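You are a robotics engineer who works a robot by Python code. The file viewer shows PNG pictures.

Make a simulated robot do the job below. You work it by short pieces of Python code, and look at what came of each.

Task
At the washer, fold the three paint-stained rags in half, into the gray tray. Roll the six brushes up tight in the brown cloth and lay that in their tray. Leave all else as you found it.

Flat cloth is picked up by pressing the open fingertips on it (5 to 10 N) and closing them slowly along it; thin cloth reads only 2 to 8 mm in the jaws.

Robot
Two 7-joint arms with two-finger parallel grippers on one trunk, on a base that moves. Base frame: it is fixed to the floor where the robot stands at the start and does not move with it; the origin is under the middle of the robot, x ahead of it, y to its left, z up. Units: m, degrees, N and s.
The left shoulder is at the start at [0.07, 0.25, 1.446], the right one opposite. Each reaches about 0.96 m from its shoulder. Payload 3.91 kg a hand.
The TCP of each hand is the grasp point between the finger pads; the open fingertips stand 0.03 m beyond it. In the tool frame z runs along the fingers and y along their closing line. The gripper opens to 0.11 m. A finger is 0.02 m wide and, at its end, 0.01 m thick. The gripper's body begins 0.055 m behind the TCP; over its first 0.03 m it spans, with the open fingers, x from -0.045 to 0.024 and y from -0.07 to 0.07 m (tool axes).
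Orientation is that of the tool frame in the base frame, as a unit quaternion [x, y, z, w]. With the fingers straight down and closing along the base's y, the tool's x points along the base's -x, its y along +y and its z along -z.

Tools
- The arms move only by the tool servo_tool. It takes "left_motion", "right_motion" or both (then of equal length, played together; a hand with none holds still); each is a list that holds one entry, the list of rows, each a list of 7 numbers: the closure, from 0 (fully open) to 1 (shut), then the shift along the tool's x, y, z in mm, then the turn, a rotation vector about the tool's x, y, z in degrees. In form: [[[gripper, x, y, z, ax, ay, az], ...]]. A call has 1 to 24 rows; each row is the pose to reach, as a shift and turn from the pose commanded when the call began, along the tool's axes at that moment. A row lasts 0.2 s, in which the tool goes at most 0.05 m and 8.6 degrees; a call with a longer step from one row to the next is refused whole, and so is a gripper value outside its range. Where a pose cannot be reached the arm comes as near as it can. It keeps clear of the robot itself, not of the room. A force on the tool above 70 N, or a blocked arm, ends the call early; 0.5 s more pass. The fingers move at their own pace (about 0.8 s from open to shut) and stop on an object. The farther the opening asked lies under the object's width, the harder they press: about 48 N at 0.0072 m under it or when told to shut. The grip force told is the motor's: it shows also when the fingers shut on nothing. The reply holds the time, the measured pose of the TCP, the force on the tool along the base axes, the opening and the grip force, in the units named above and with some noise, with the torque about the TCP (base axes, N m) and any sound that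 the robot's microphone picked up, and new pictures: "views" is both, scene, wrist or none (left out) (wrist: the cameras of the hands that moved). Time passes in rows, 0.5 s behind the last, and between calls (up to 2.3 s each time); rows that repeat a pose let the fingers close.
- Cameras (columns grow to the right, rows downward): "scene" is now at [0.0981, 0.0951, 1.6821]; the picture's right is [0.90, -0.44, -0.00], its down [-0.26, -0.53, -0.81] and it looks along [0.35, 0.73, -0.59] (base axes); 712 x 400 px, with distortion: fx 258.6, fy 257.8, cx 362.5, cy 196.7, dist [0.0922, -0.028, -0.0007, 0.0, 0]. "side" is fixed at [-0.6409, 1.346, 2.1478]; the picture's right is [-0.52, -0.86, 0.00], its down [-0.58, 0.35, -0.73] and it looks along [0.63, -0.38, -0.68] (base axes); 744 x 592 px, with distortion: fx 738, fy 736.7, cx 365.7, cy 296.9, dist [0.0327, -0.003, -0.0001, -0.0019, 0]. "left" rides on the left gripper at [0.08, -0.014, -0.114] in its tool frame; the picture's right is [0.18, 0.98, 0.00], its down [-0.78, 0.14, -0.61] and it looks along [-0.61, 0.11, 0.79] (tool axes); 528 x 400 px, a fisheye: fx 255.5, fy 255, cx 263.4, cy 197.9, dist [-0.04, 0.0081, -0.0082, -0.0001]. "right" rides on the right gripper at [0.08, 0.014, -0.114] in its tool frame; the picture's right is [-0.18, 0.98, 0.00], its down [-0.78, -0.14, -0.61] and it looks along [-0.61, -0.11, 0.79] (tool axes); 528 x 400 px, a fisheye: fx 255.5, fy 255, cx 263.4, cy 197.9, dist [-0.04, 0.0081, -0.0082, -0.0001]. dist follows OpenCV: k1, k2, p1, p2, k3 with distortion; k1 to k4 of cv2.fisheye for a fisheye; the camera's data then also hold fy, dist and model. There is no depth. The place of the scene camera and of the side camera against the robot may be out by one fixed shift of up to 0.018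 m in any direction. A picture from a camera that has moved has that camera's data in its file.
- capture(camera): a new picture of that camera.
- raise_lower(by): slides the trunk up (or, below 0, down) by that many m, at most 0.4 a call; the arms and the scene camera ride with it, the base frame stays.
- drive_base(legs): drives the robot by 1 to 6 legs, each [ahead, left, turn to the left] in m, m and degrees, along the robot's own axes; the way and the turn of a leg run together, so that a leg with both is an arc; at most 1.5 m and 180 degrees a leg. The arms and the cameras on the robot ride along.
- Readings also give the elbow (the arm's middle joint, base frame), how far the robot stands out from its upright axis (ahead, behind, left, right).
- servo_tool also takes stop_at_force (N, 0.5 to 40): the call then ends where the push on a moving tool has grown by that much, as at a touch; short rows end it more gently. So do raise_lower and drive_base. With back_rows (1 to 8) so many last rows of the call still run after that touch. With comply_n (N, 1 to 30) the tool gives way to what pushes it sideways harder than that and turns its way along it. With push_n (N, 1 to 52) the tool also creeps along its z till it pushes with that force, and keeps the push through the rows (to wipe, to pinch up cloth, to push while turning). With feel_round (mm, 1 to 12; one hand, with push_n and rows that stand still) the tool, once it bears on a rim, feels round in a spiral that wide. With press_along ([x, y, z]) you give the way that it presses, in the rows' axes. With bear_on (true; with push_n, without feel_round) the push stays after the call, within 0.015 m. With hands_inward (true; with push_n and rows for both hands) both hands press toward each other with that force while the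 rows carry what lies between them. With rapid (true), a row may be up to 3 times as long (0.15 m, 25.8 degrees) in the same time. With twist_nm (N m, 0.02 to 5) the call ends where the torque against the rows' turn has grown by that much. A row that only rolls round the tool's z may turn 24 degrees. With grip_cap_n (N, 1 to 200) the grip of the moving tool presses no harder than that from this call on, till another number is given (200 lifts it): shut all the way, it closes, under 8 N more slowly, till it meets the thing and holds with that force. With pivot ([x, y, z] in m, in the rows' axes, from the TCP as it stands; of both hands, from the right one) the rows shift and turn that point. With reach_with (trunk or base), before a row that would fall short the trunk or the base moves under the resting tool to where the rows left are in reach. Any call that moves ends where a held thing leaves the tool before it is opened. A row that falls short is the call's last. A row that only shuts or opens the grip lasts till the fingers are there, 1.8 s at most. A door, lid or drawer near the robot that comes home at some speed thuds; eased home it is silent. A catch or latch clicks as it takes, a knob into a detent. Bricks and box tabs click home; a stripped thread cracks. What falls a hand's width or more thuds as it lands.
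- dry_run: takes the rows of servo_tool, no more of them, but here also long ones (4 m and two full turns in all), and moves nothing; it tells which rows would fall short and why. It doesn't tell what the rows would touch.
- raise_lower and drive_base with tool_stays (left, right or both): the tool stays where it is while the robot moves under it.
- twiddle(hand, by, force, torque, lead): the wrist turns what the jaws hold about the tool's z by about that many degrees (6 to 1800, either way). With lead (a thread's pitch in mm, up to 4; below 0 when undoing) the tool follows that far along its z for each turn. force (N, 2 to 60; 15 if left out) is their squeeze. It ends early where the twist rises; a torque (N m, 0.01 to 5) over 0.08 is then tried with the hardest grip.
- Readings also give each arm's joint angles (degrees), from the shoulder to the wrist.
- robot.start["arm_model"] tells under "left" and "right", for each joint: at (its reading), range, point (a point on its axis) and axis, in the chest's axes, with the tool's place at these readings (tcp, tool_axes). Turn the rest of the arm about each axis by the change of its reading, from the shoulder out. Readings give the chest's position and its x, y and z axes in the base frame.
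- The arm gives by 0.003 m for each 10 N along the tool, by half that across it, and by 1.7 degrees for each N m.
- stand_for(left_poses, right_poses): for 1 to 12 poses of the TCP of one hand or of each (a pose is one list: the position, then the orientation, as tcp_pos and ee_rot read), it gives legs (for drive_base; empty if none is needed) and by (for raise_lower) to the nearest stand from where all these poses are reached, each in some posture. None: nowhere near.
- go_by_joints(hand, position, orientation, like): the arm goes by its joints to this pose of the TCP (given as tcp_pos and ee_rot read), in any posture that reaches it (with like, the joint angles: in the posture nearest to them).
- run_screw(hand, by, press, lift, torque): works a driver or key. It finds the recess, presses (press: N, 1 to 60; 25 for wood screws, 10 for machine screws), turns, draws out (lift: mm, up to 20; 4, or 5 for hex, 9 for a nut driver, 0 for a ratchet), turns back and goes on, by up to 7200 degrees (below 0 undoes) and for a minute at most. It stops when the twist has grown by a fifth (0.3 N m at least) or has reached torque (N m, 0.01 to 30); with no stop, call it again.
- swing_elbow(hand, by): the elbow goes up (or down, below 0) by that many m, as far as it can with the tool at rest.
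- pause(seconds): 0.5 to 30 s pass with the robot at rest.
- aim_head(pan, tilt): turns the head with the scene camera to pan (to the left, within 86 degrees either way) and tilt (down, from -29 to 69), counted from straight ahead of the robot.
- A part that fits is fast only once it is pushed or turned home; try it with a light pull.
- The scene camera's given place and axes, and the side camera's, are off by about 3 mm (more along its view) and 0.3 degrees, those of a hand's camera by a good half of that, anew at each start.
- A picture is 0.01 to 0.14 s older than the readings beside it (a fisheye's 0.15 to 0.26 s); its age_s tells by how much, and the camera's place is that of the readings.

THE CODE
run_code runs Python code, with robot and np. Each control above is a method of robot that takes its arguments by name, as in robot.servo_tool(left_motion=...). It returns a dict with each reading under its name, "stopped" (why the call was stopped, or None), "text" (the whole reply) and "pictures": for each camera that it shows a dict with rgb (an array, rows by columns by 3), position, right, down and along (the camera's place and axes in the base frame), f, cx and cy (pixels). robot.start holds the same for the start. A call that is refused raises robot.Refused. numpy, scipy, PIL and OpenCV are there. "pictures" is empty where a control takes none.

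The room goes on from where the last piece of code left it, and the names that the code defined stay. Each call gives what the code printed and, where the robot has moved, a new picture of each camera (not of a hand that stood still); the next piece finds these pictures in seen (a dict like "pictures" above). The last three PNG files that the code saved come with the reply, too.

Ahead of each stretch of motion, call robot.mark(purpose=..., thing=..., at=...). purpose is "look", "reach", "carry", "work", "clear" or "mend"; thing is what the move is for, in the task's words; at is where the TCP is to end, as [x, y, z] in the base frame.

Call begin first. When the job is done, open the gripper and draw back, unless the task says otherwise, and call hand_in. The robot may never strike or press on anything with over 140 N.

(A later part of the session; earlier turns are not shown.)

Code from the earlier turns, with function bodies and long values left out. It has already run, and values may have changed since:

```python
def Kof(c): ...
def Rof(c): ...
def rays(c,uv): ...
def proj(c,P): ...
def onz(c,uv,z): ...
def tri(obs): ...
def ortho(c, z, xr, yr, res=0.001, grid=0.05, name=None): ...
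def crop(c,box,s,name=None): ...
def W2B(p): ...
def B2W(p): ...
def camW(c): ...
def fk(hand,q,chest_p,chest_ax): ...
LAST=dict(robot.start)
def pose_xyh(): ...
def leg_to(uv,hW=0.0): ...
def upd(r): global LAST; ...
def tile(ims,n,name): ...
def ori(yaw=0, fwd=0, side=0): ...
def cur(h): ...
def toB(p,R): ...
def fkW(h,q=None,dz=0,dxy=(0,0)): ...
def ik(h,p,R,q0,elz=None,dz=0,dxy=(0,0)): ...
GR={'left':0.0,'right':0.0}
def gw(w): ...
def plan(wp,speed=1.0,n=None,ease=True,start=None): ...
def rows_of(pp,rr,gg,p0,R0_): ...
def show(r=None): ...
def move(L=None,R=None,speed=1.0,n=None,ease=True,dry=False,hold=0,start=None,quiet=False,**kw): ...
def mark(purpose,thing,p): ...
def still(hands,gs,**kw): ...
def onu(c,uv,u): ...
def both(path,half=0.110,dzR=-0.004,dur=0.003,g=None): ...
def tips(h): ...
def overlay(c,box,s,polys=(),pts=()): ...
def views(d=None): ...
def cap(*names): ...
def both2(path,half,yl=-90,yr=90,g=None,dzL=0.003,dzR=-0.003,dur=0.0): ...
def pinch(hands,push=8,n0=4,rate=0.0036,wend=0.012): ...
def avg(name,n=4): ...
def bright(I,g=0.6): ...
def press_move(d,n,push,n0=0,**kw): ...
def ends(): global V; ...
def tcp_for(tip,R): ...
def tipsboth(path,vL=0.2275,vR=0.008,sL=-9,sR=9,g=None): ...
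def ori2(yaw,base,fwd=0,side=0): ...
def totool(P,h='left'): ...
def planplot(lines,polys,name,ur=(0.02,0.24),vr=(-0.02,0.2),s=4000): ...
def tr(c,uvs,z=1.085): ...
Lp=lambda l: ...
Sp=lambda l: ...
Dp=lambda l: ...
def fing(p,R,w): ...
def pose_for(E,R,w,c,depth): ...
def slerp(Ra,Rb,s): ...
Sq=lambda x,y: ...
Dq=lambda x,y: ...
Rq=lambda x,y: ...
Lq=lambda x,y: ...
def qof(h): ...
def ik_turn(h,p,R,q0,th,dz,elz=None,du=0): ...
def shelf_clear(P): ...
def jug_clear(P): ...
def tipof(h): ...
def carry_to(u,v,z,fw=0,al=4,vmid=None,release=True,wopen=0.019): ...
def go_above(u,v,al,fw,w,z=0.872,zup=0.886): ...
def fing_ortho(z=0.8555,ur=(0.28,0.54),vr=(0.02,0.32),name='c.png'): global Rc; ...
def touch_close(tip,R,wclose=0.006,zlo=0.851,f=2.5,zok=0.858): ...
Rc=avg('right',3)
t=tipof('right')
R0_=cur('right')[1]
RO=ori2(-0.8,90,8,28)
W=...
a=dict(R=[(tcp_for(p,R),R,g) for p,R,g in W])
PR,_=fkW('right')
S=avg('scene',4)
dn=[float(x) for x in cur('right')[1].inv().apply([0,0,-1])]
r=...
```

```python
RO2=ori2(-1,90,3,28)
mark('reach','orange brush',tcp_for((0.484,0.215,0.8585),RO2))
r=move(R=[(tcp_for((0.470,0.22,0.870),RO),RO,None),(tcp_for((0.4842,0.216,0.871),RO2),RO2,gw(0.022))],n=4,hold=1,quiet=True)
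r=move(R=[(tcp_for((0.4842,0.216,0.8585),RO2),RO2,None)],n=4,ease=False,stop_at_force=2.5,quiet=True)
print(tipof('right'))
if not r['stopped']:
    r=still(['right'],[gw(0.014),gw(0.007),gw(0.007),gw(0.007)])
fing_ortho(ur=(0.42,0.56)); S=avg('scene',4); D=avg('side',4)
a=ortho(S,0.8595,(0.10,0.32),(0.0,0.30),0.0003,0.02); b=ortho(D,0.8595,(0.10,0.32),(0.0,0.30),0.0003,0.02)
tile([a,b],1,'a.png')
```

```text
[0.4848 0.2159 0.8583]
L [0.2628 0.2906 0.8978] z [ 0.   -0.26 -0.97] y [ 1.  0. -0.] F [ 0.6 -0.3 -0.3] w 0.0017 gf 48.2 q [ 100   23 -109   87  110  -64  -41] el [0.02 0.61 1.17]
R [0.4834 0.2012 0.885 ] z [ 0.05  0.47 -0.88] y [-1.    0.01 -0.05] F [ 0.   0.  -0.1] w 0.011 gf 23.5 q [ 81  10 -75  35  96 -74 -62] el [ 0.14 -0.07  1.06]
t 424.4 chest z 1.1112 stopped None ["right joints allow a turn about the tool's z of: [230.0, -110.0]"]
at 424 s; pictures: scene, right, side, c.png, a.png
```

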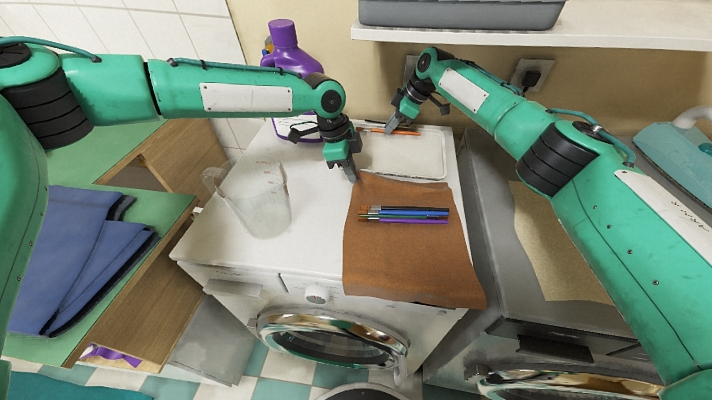

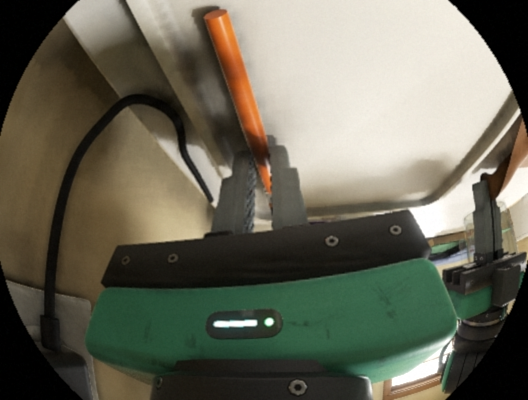

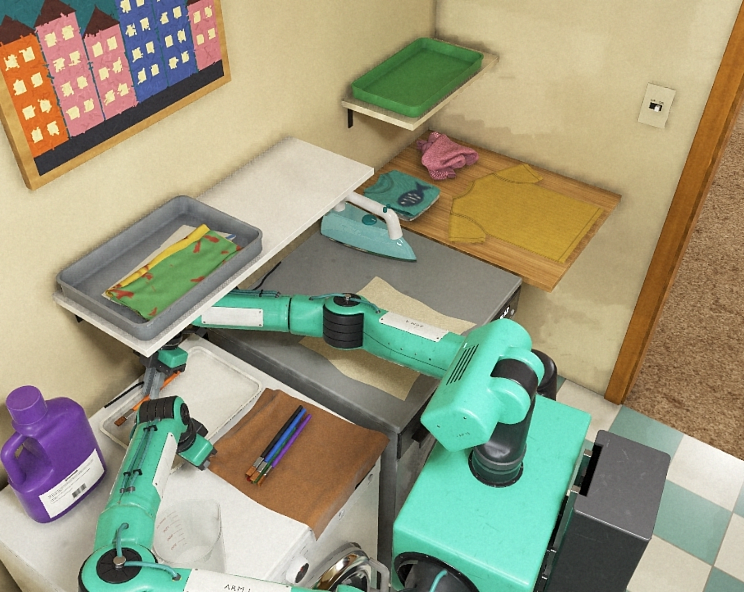

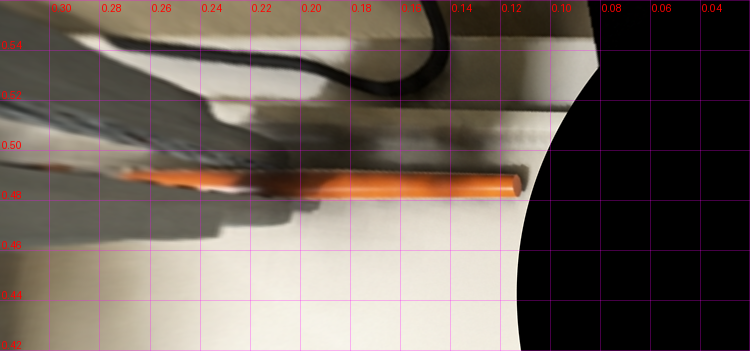

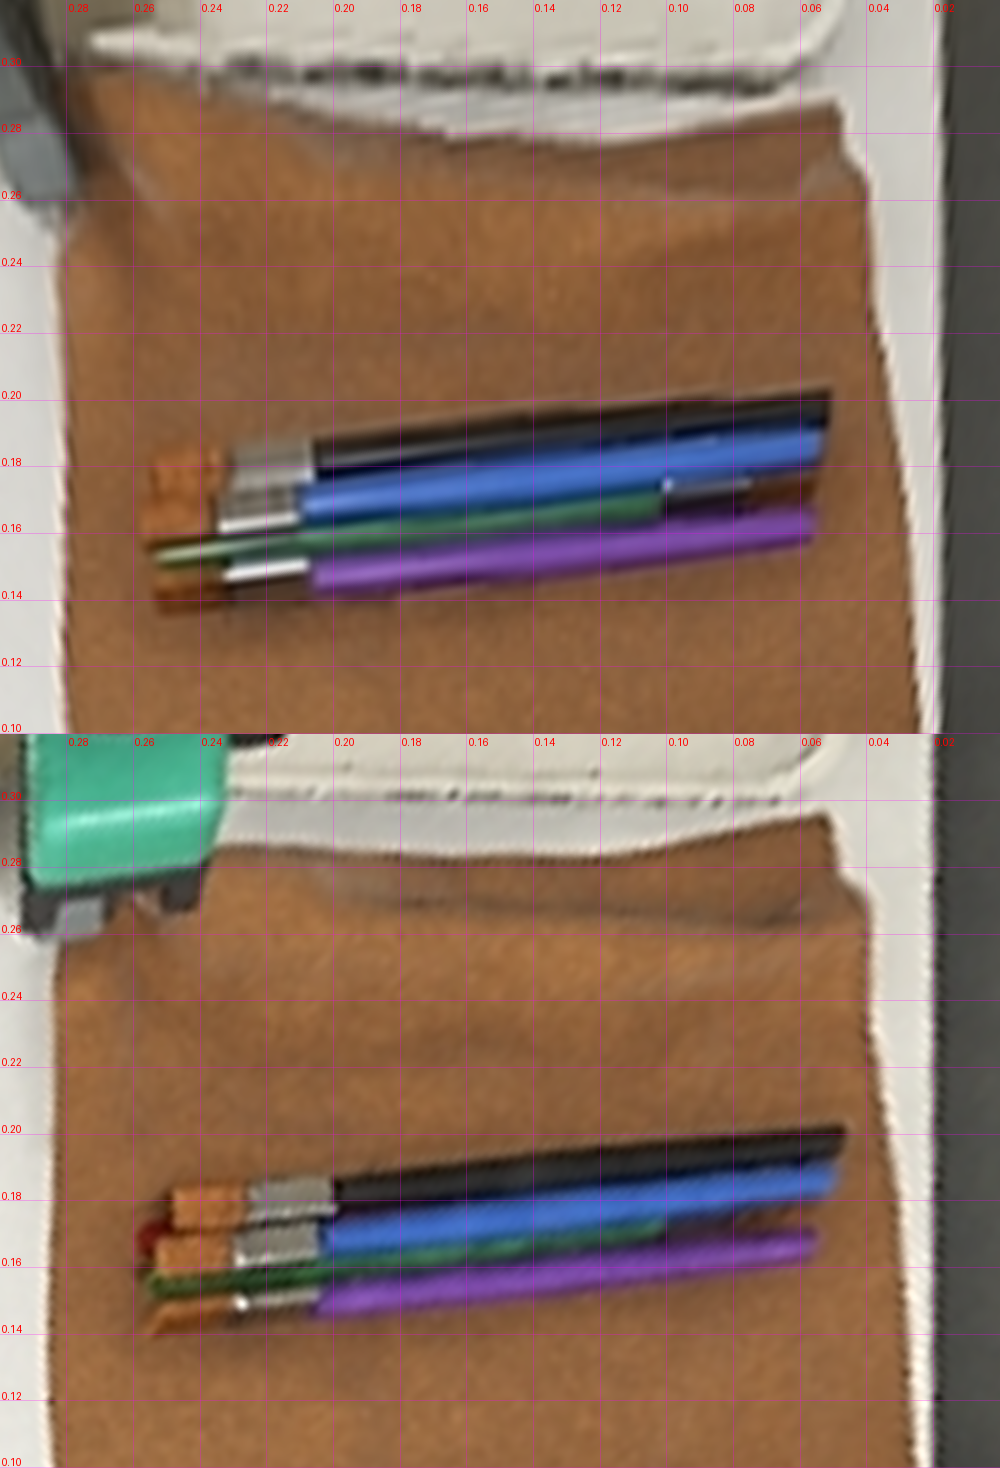

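```python
t=tipof('right'); R0_=cur('right')[1]; R1=ori2(5.3,90,3,28)
mark('carry','orange brush',tcp_for((0.1525,0.156,0.878),R1))
W=[((t[0]-0.003,t[1],0.874),R0_),((0.43,0.19,0.886),R0_),((0.33,0.156,0.896),slerp(R0_,R1,0.4)),((0.25,0.156,0.905),slerp(R0_,R1,0.8)),((0.162,0.156,0.898),R1),((0.1522,0.156,0.887),R1)]
a=dict(R=[(tcp_for(p,R),R,None) for p,R in W])
r=move(dry=True,**a)
if 'every row' in r['text']: r=move(speed=0.7,hold=1,**a)
Rc=avg('right',3); ortho(Rc,0.8675,(0.10,0.22),(0.02,0.30),0.0003,0.02,'b.png'); crop(Rc,(140,0,400,260),3,'a.png')
```

```text
10 rows: every row is in reach
L [0.2628 0.2901 0.8978] z [ 0.   -0.26 -0.97] y [ 1.  0. -0.] F [ 0.5 -0.2 -0.6] w 0.0017 gf 48.0 q [ 100   23 -109   87  110  -64  -41] el [0.02 0.61 1.17]
R [0.1515 0.1435 0.9136] z [ 0.01  0.47 -0.88] y [-0.99 -0.09 -0.05] F [ 0.2 -0.1  0.1] w 0.011 gf 23.3 q [ 76  46 -79 120  87 -68 -16] el [ 0.06 -0.31  1.05]
t 428.3 chest z 1.1119 stopped None ["right joints allow a turn about the tool's z of: [190.0, -150.0]"]
at 428 s; pictures: scene, right, side, b.png, a.png
```

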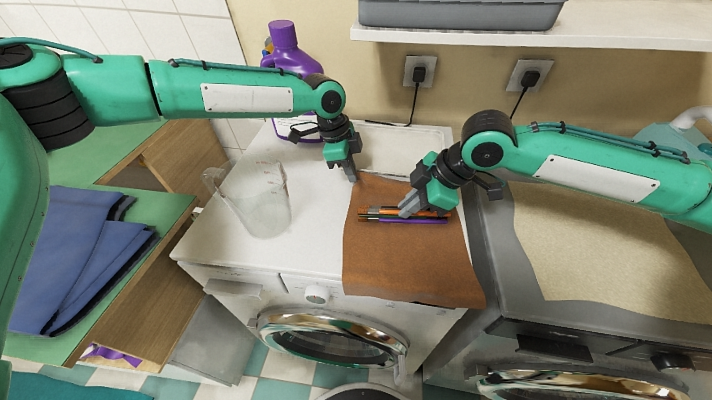

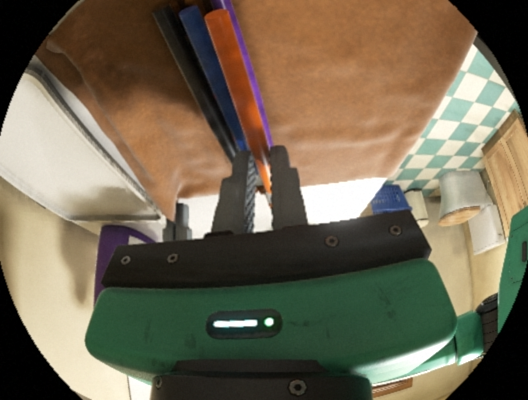

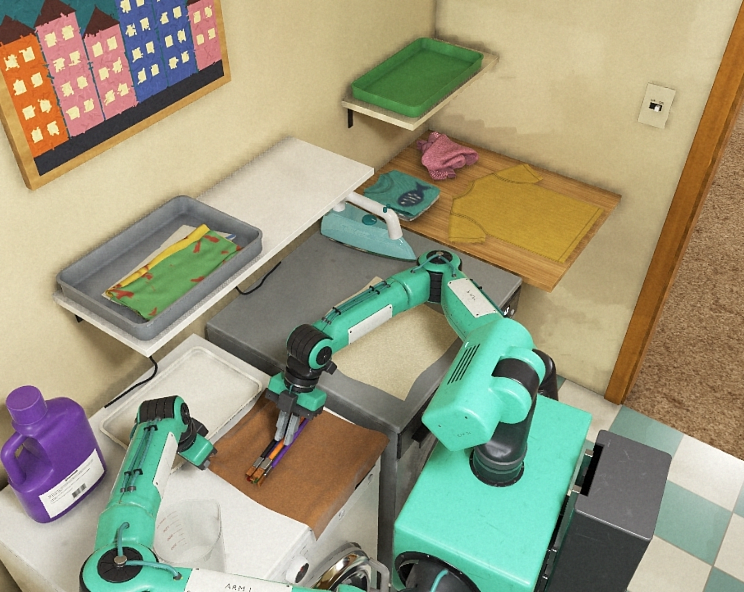

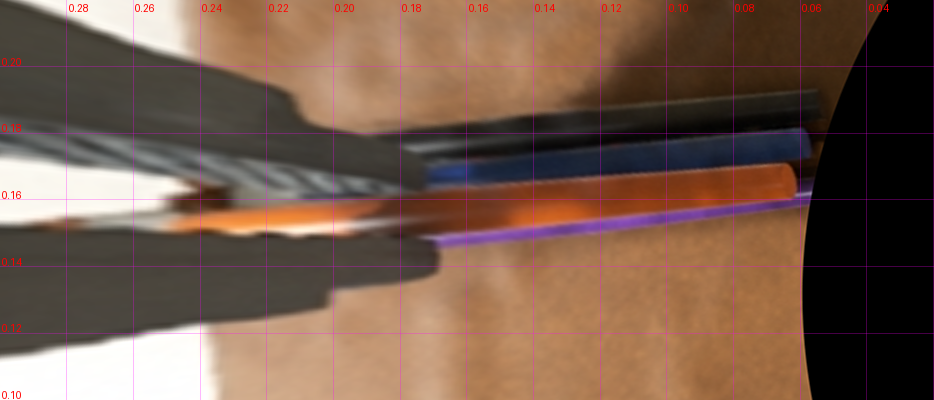

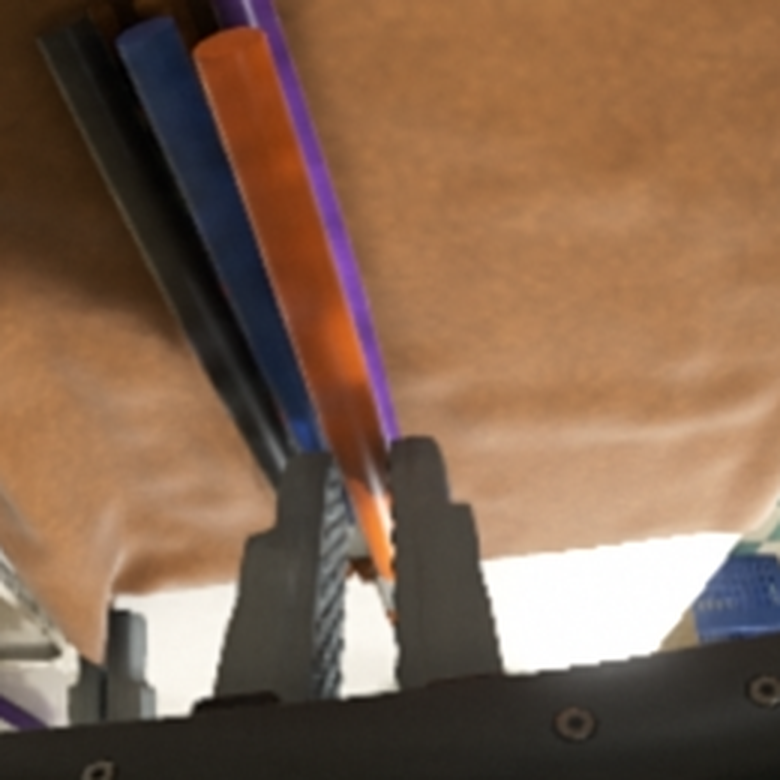

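```python
r=move(R=[(tcp_for((0.1532,0.156,0.8782),R1),R1,None)],n=3,ease=False,stop_at_force=1.2,quiet=True)
print(tipof('right'))
r=still(['right'],[gw(0.0145),gw(0.0145),gw(0.0145)])
Rc=avg('right',3); crop(Rc,(140,0,400,260),3,'b.png')
S=avg('scene',4); crop(S,(330,150,490,260),6,'a.png')
```

```text
L [0.2628 0.2902 0.8978] z [ 0.   -0.26 -0.97] y [ 1.  0. -0.] F [ 0.6 -0.1 -0.5] w 0.0017 gf 48.3 q [ 100   23 -109   87  110  -64  -41] el [0.02 0.61 1.17]
R [0.153  0.1428 0.9073] z [ 0.    0.47 -0.88] y [-0.99 -0.09 -0.05] F [ 0.2 -0.1 -0.3] w 0.011 gf 23.2 q [ 76  46 -79 120  87 -68 -17] el [ 0.06 -0.31  1.05]
t 429.6 chest z 1.1119 stopped stopped in row 3 (right hand): the force on the tool changed by as much as was asked; the commanded pose now lies on the row's line, as far along as the tool got ["right joints allow a turn about the tool's z of: [190.0, -150.0]", "stopped in row 3 (right hand): the force on the tool changed by as much as was asked; the commanded pose now lies on the row's line, as far along as the tool got"]
[0.1531 0.1569 0.8809]
L [0.2629 0.2901 0.8978] z [ 0.   -0.26 -0.97] y [ 1.  0. -0.] F [ 0.3 -0.3 -0.4] w 0.0017 gf 48.2 q [ 100   23 -109   87  110  -64  -41] el [0.02 0.61 1.17]
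R [0.1532 0.1421 0.9074] z [ 0.    0.47 -0.88] y [-0.99 -0.09 -0.05] F [ 0.2  0.  -0.2] w 0.0148 gf 0.1 q [ 76  46 -79 120  87 -68 -17] el [ 0.06 -0.31  1.05]
t 430.4 chest z 1.1119 stopped None ["right joints allow a turn about the tool's z of: [190.0, -150.0]"]
at 430 s; pictures: scene, right, side, b.png, a.png
```

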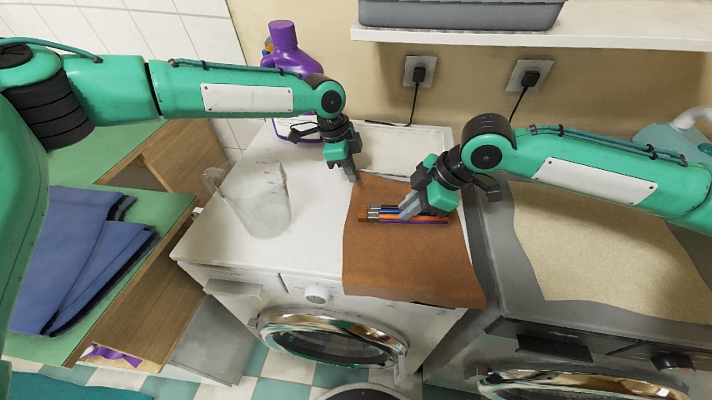

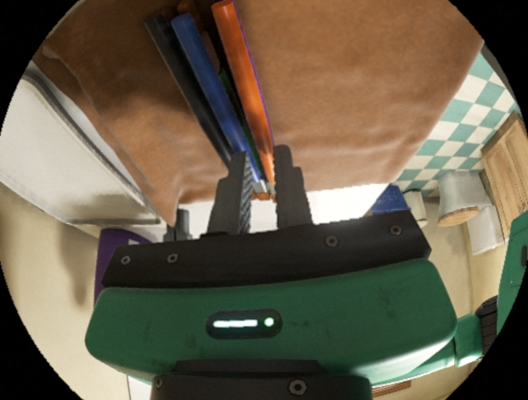

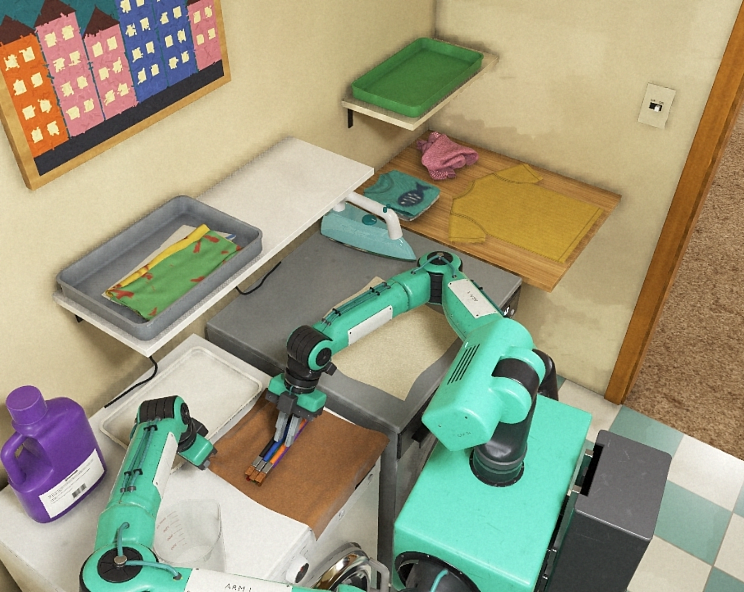

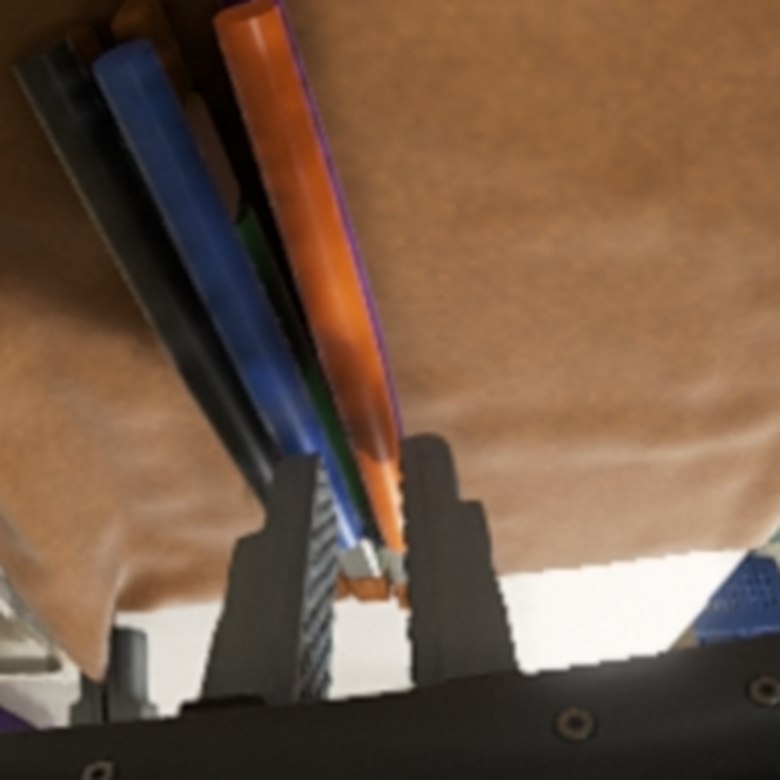

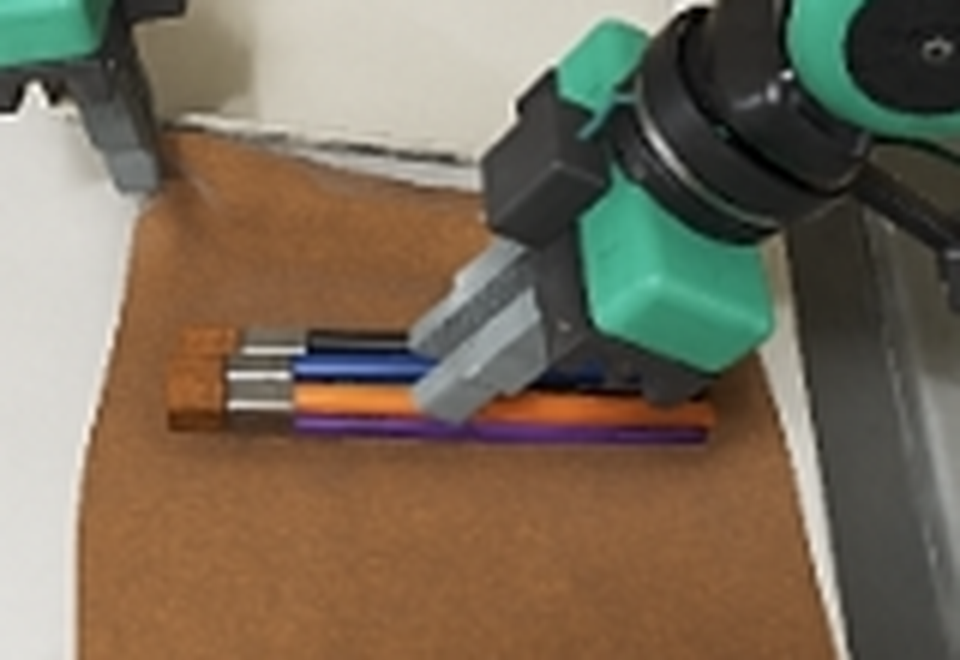

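```python
t=tipof('right'); R0_=cur('right')[1]; R1=ori2(5,90,0,8)
mark('reach','brown cloth',tcp_for((0.262,0.08,0.86),R1))
W=[((t[0],t[1]-0.003,0.897),R0_,None),((0.20,0.125,0.905),slerp(R0_,R1,0.5),gw(0.03)),((0.262,0.095,0.892),R1,gw(0.036))]
a=dict(R=[(tcp_for(p,R),R,g) for p,R,g in W])
r=move(dry=True,**a)
if 'every row' in r['text']: r=move(speed=0.7,**a)
Rc=avg('right',4); S=avg('scene',5); D=avg('side',5)
bright(crop(Rc,(130,0,430,240),3.5),0.8).save('b.png'); a=crop(S,(340,150,480,240),7); b=crop(D,(190,370,330,500),7); tile([a,b],2,'a.png')
ortho(Rc,0.851,(0.12,0.32),(0.0,0.26),0.0003,0.02,'c.png')
```

```text
5 rows: every row is in reach
L [0.2627 0.29   0.8978] z [ 0.   -0.26 -0.97] y [ 1.  0. -0.] F [ 0.3 -0.3 -0.5] w 0.0017 gf 47.9 q [ 100   23 -109   87  110  -64  -41] el [0.02 0.61 1.17]
R [0.2616 0.0908 0.9222] z [-0.02  0.14 -0.99] y [-1.   -0.09  0.  ] F [ 0.4 -0.2  0.1] w 0.0357 gf 0.0 q [ 85  40 -83  99  90 -87 -28] el [ 0.1  -0.27  1.09]
t 432.3 chest z 1.1132 stopped None ["right joints allow a turn about the tool's z of: [200.0, -140.0]"]
at 432 s; pictures: scene, right, side, b.png, a.png, c.png
```

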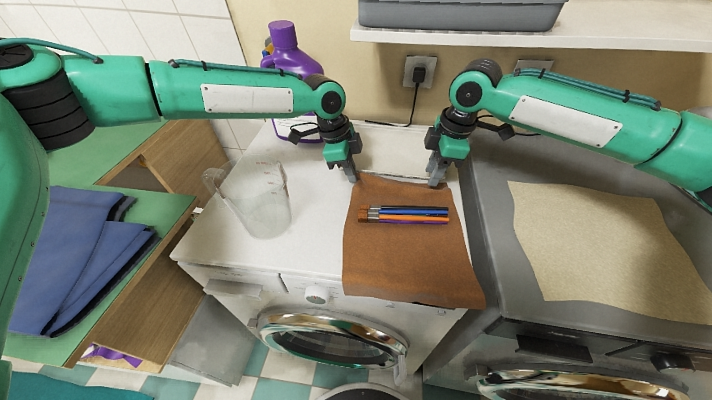

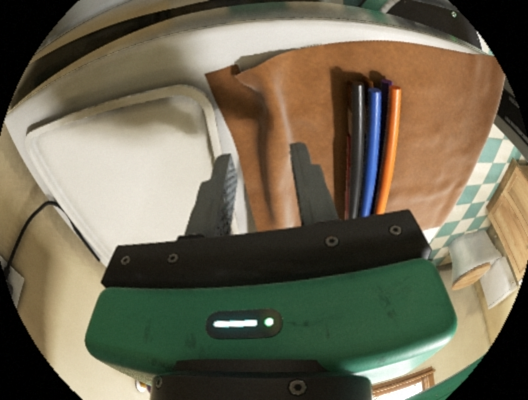

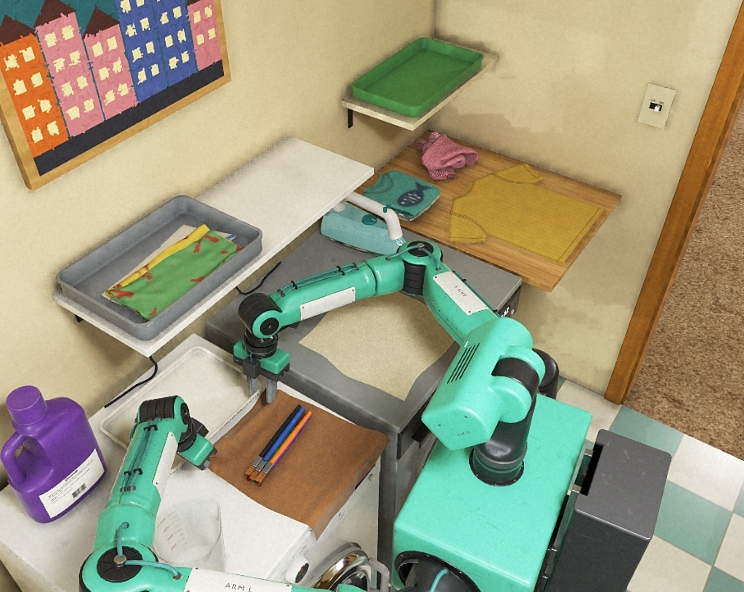

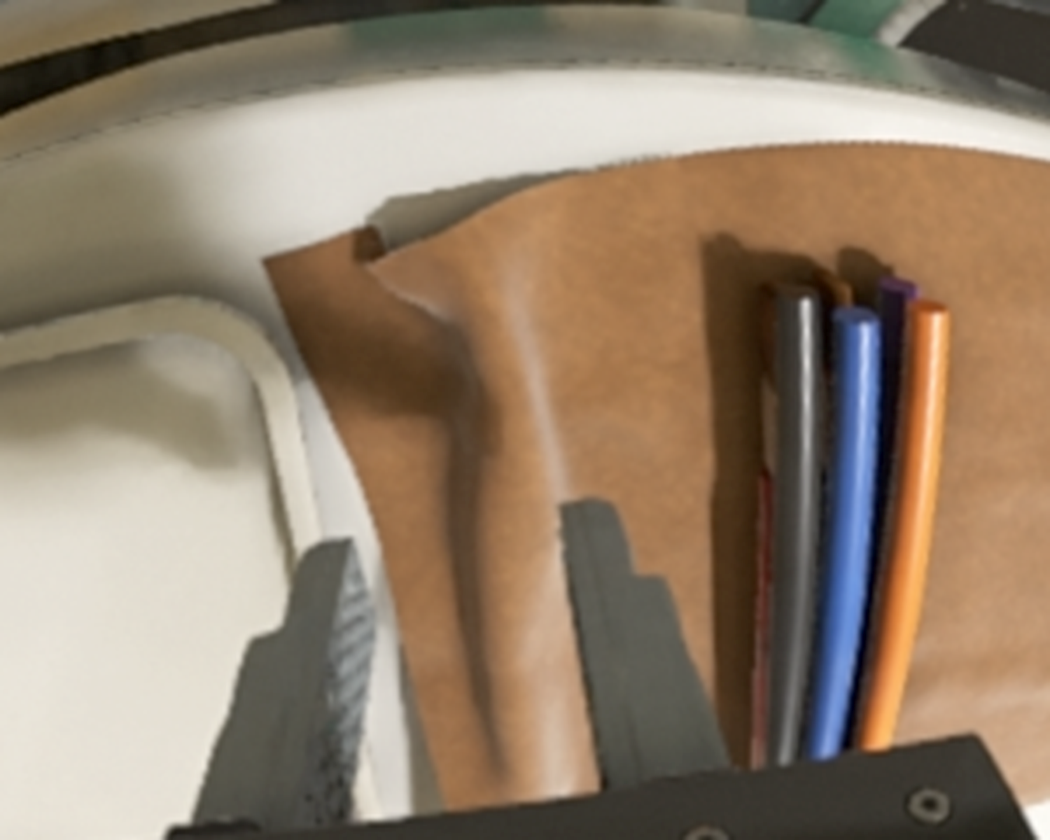

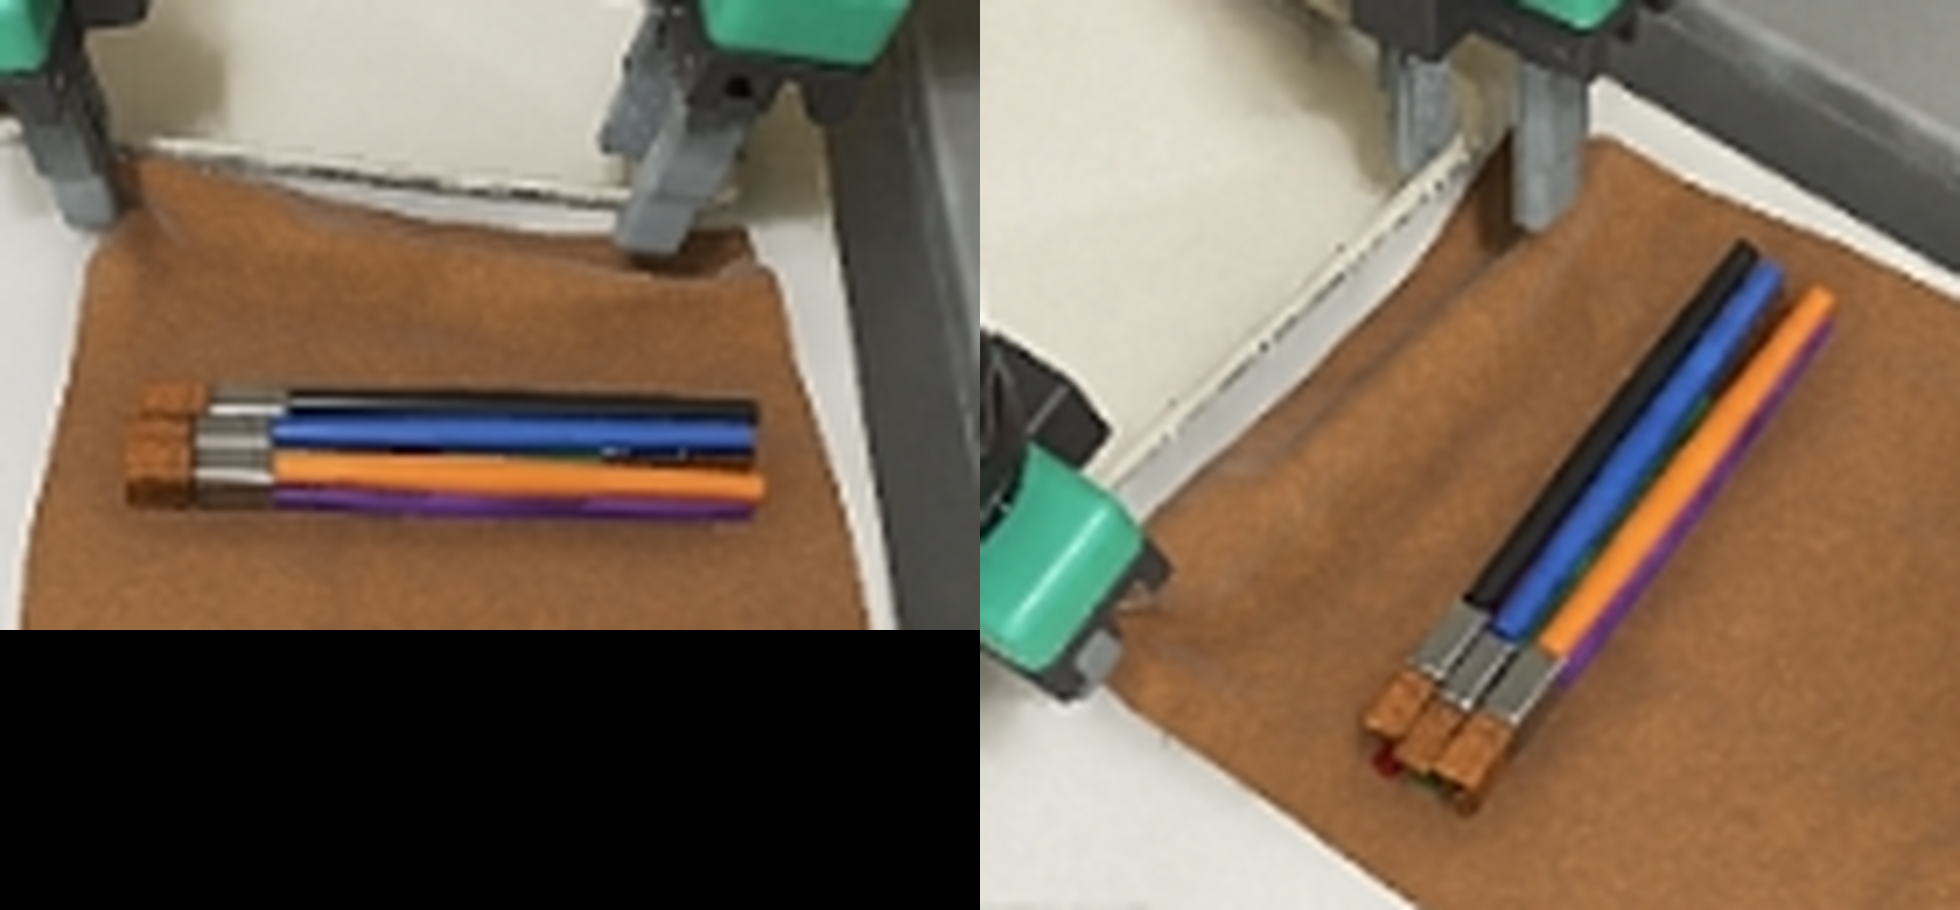

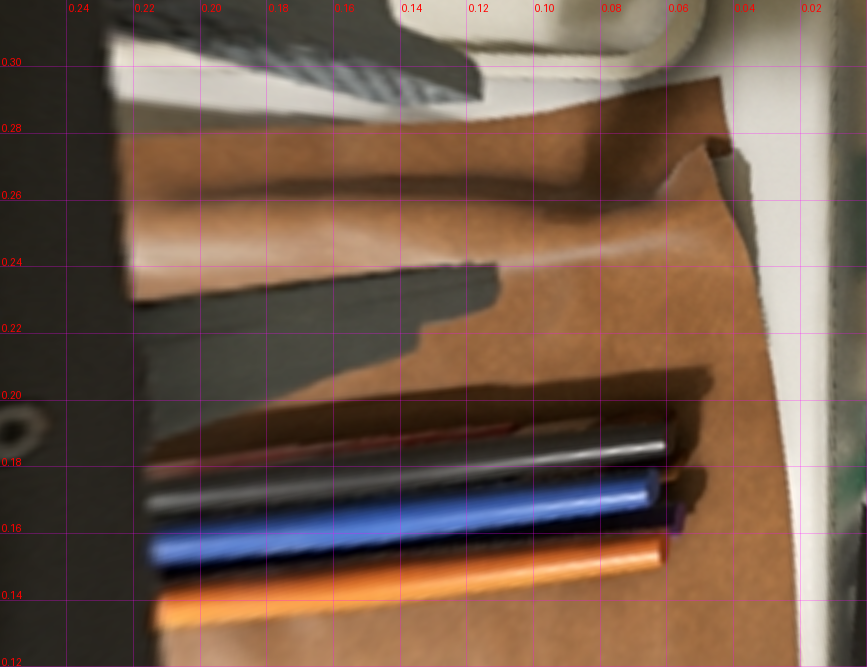

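```python
tL=tipof('left'); RLh=cur('left')[1]; print(tL)
mark('work','brown cloth',tcp_for((0.248,0.283,0.902),RLh))
r=move(L=[(tcp_for((0.248,0.283,0.902),RLh),RLh,None)],n=5)
Rc=avg('right',4); S=avg('scene',5); D=avg('side',5)
bright(crop(Rc,(130,0,430,240),3.5),0.8).save('b.png'); a=crop(S,(340,150,480,240),7); b=crop(D,(190,370,330,500),7); tile([a,b],2,'a.png')
ortho(Rc,0.851,(0.12,0.32),(0.0,0.26),0.0003,0.02,'c.png')
```

```text
[0.2627 0.2823 0.8688]
L [0.2481 0.2912 0.9309] z [ 0.   -0.26 -0.97] y [ 1.  0. -0.] F [ 0.4 -0.2 -0.4] w 0.0017 gf 47.6 q [ 102   25 -107   90  110  -67  -38] el [0.02 0.62 1.19]
R [0.2614 0.091  0.9222] z [-0.02  0.14 -0.99] y [-1.   -0.09  0.  ] F [ 0.3 -0.1  0. ] w 0.0357 gf 0.0 q [ 85  40 -83  99  90 -87 -28] el [ 0.1  -0.27  1.09]
t 433.6 chest z 1.1132 stopped None ["left joints allow a turn about the tool's z of: [130.0, -230.0]"]
at 434 s; pictures: scene, left, side, b.png, a.png, c.png
```

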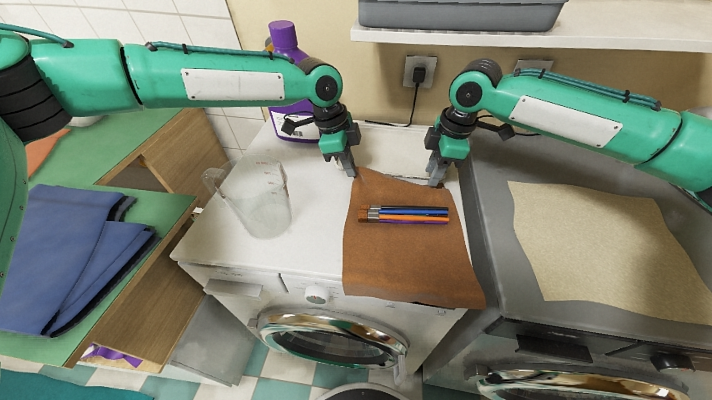

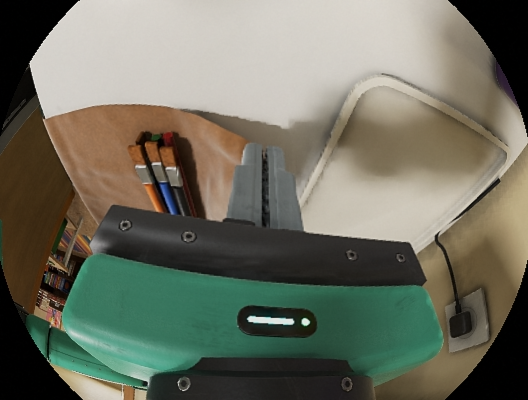

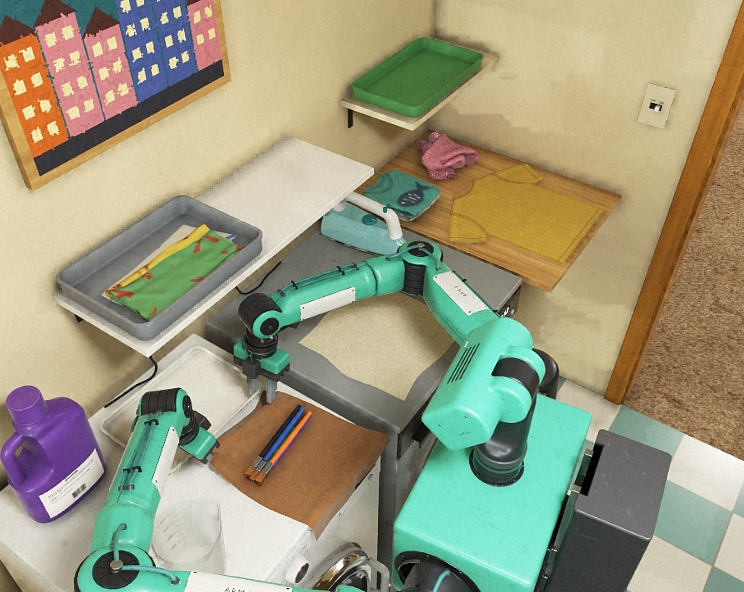

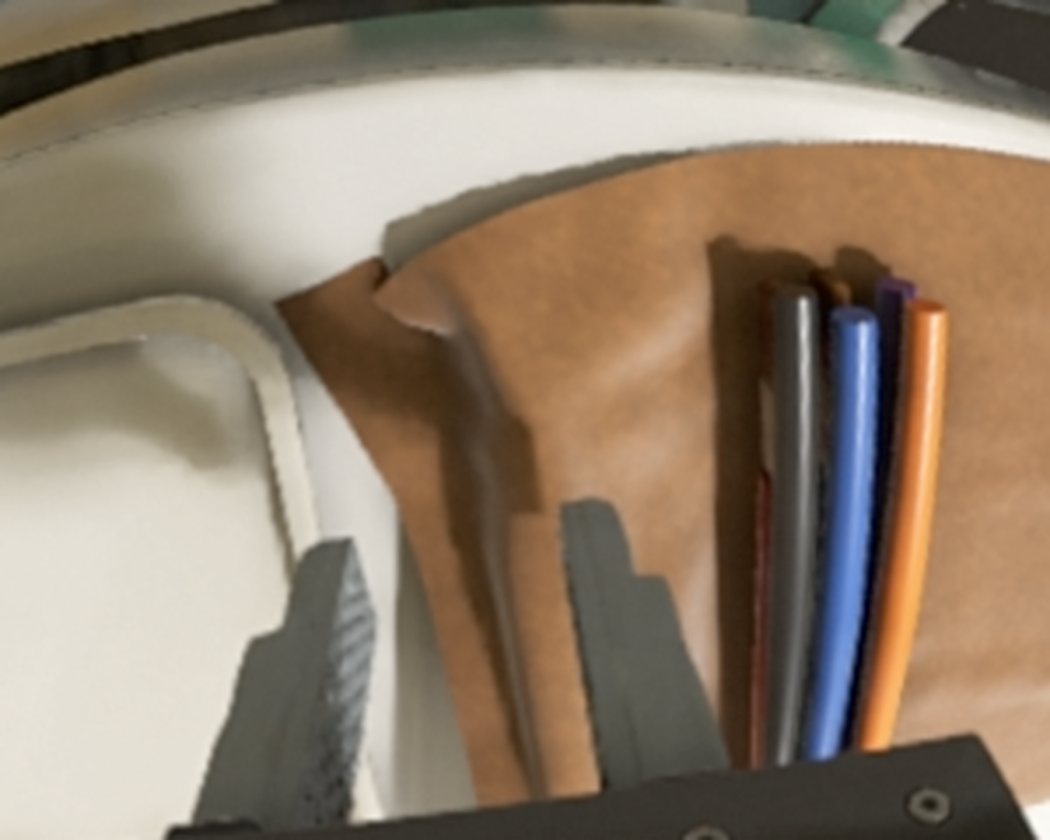

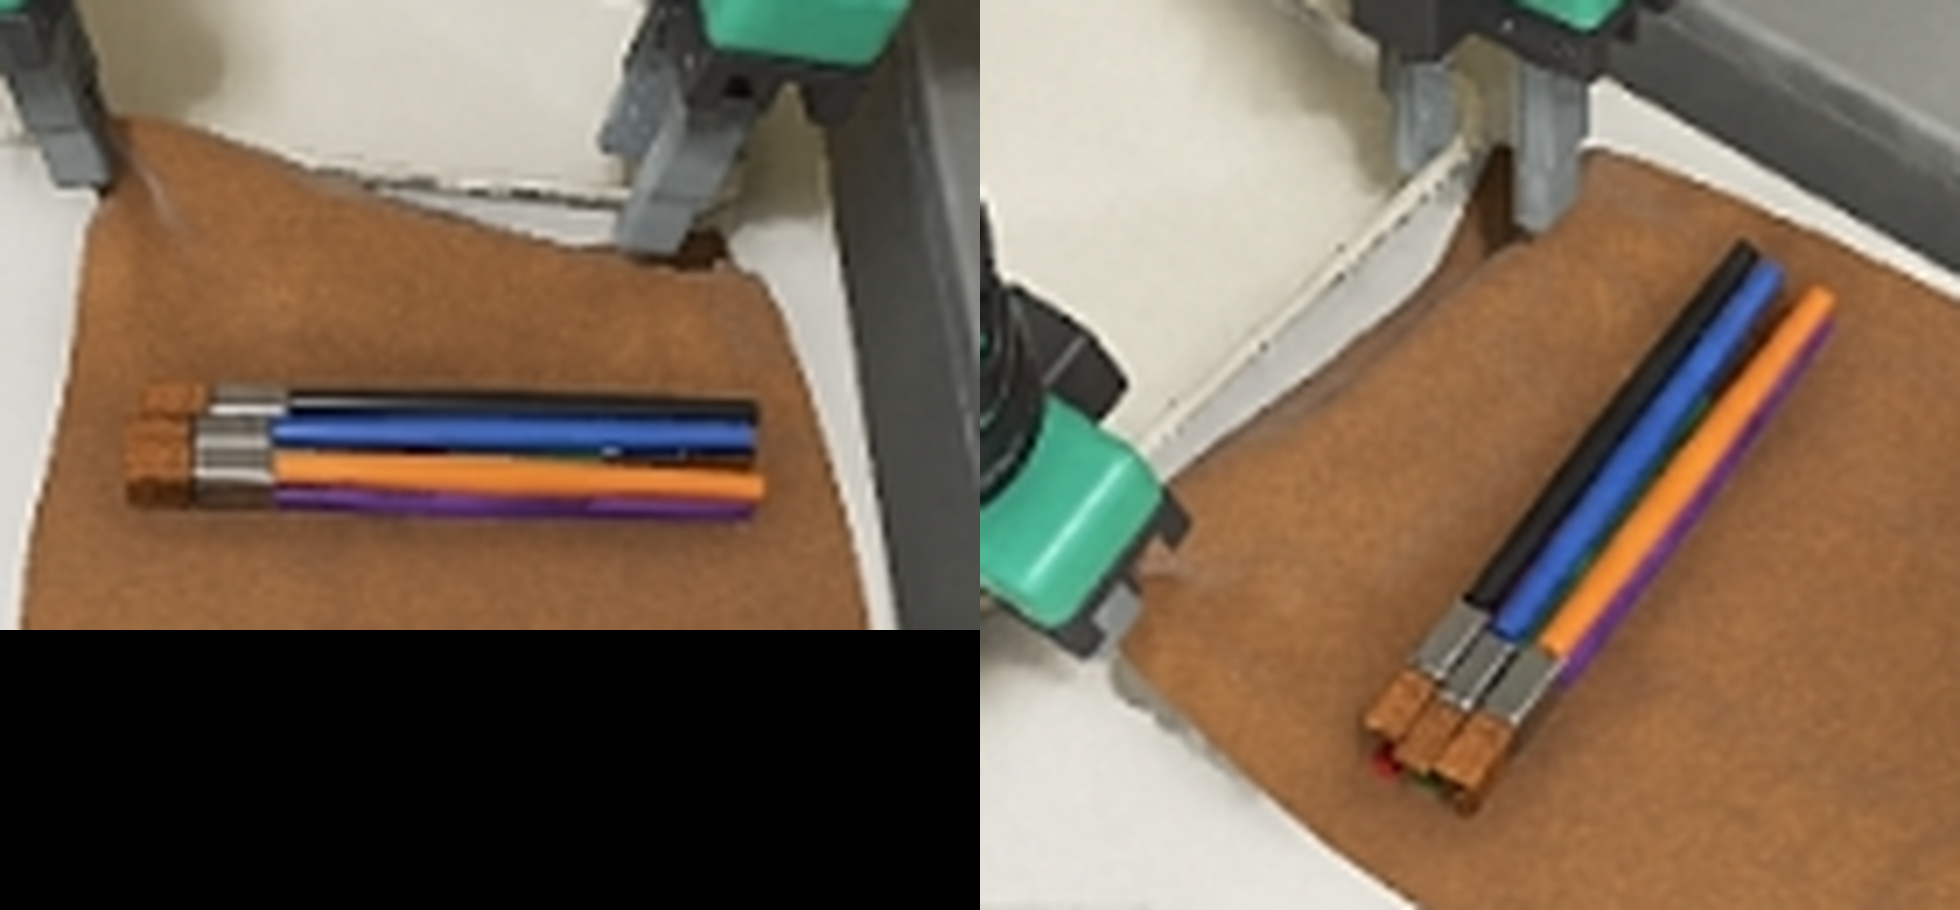

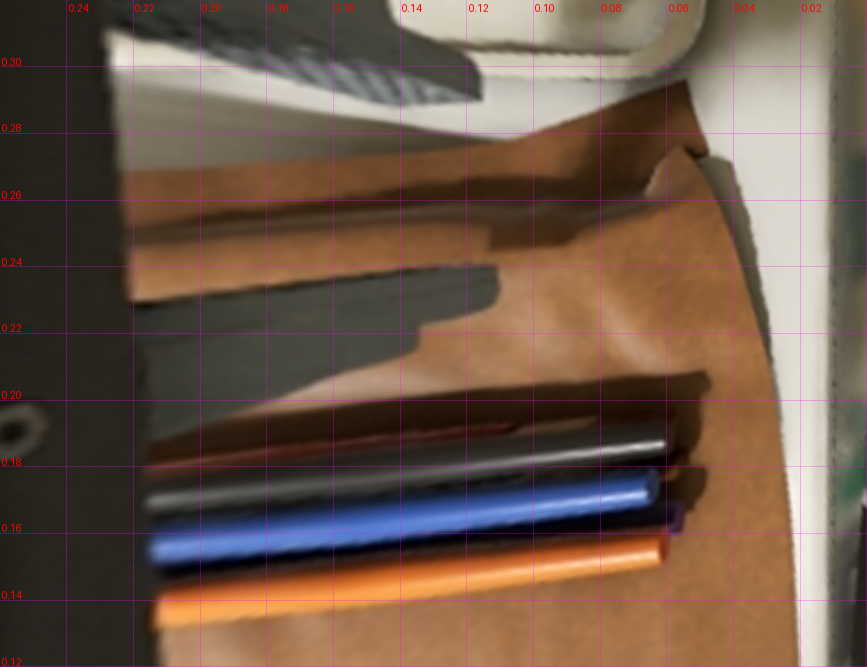

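```python
R1=ori2(5,90,0,8)
mark('reach','brown cloth',tcp_for((0.256,0.105,0.854),R1))
r=move(R=[(tcp_for((0.2625,0.105,0.878),R1),R1,gw(0.036)),(tcp_for((0.2625,0.105,0.8535),R1),R1,gw(0.036))],n=5,quiet=True)
print(tipof('right'),LAST['right_wrist_force'])
r=move(R=[(tcp_for((0.255,0.105,0.8545),R1),R1,gw(0.004))],n=6,ease=False,quiet=True)
r=still(['right'],[1,1,1])
Rc=avg('right',4); S=avg('scene',5); D=avg('side',5)
bright(crop(Rc,(130,0,430,240),3.5),0.8).save('b.png'); a=crop(S,(340,150,480,240),7); b=crop(D,(190,370,330,500),7); tile([a,b],2,'a.png')
```

```text
[0.2627 0.1048 0.8526] [0.1, 0.2, -0.1]
L [0.2482 0.2916 0.9308] z [ 0.   -0.26 -0.97] y [ 1.  0. -0.] F [ 0.5 -0.  -0.4] w 0.0017 gf 48.4 q [ 102   25 -107   90  110  -67  -38] el [0.01 0.62 1.19]
R [0.2553 0.1013 0.8847] z [-0.01  0.14 -0.99] y [-1.   -0.09 -0.  ] F [ 0.3 -0.1 -0.1] w 0.0 gf 36.4 q [ 81  39 -84  99  87 -84 -27] el [ 0.1  -0.26  1.07]
t 438.6 chest z 1.1132 stopped None ["right joints allow a turn about the tool's z of: [200.0, -140.0]"]
at 439 s; pictures: scene, right, side, b.png, a.png
```

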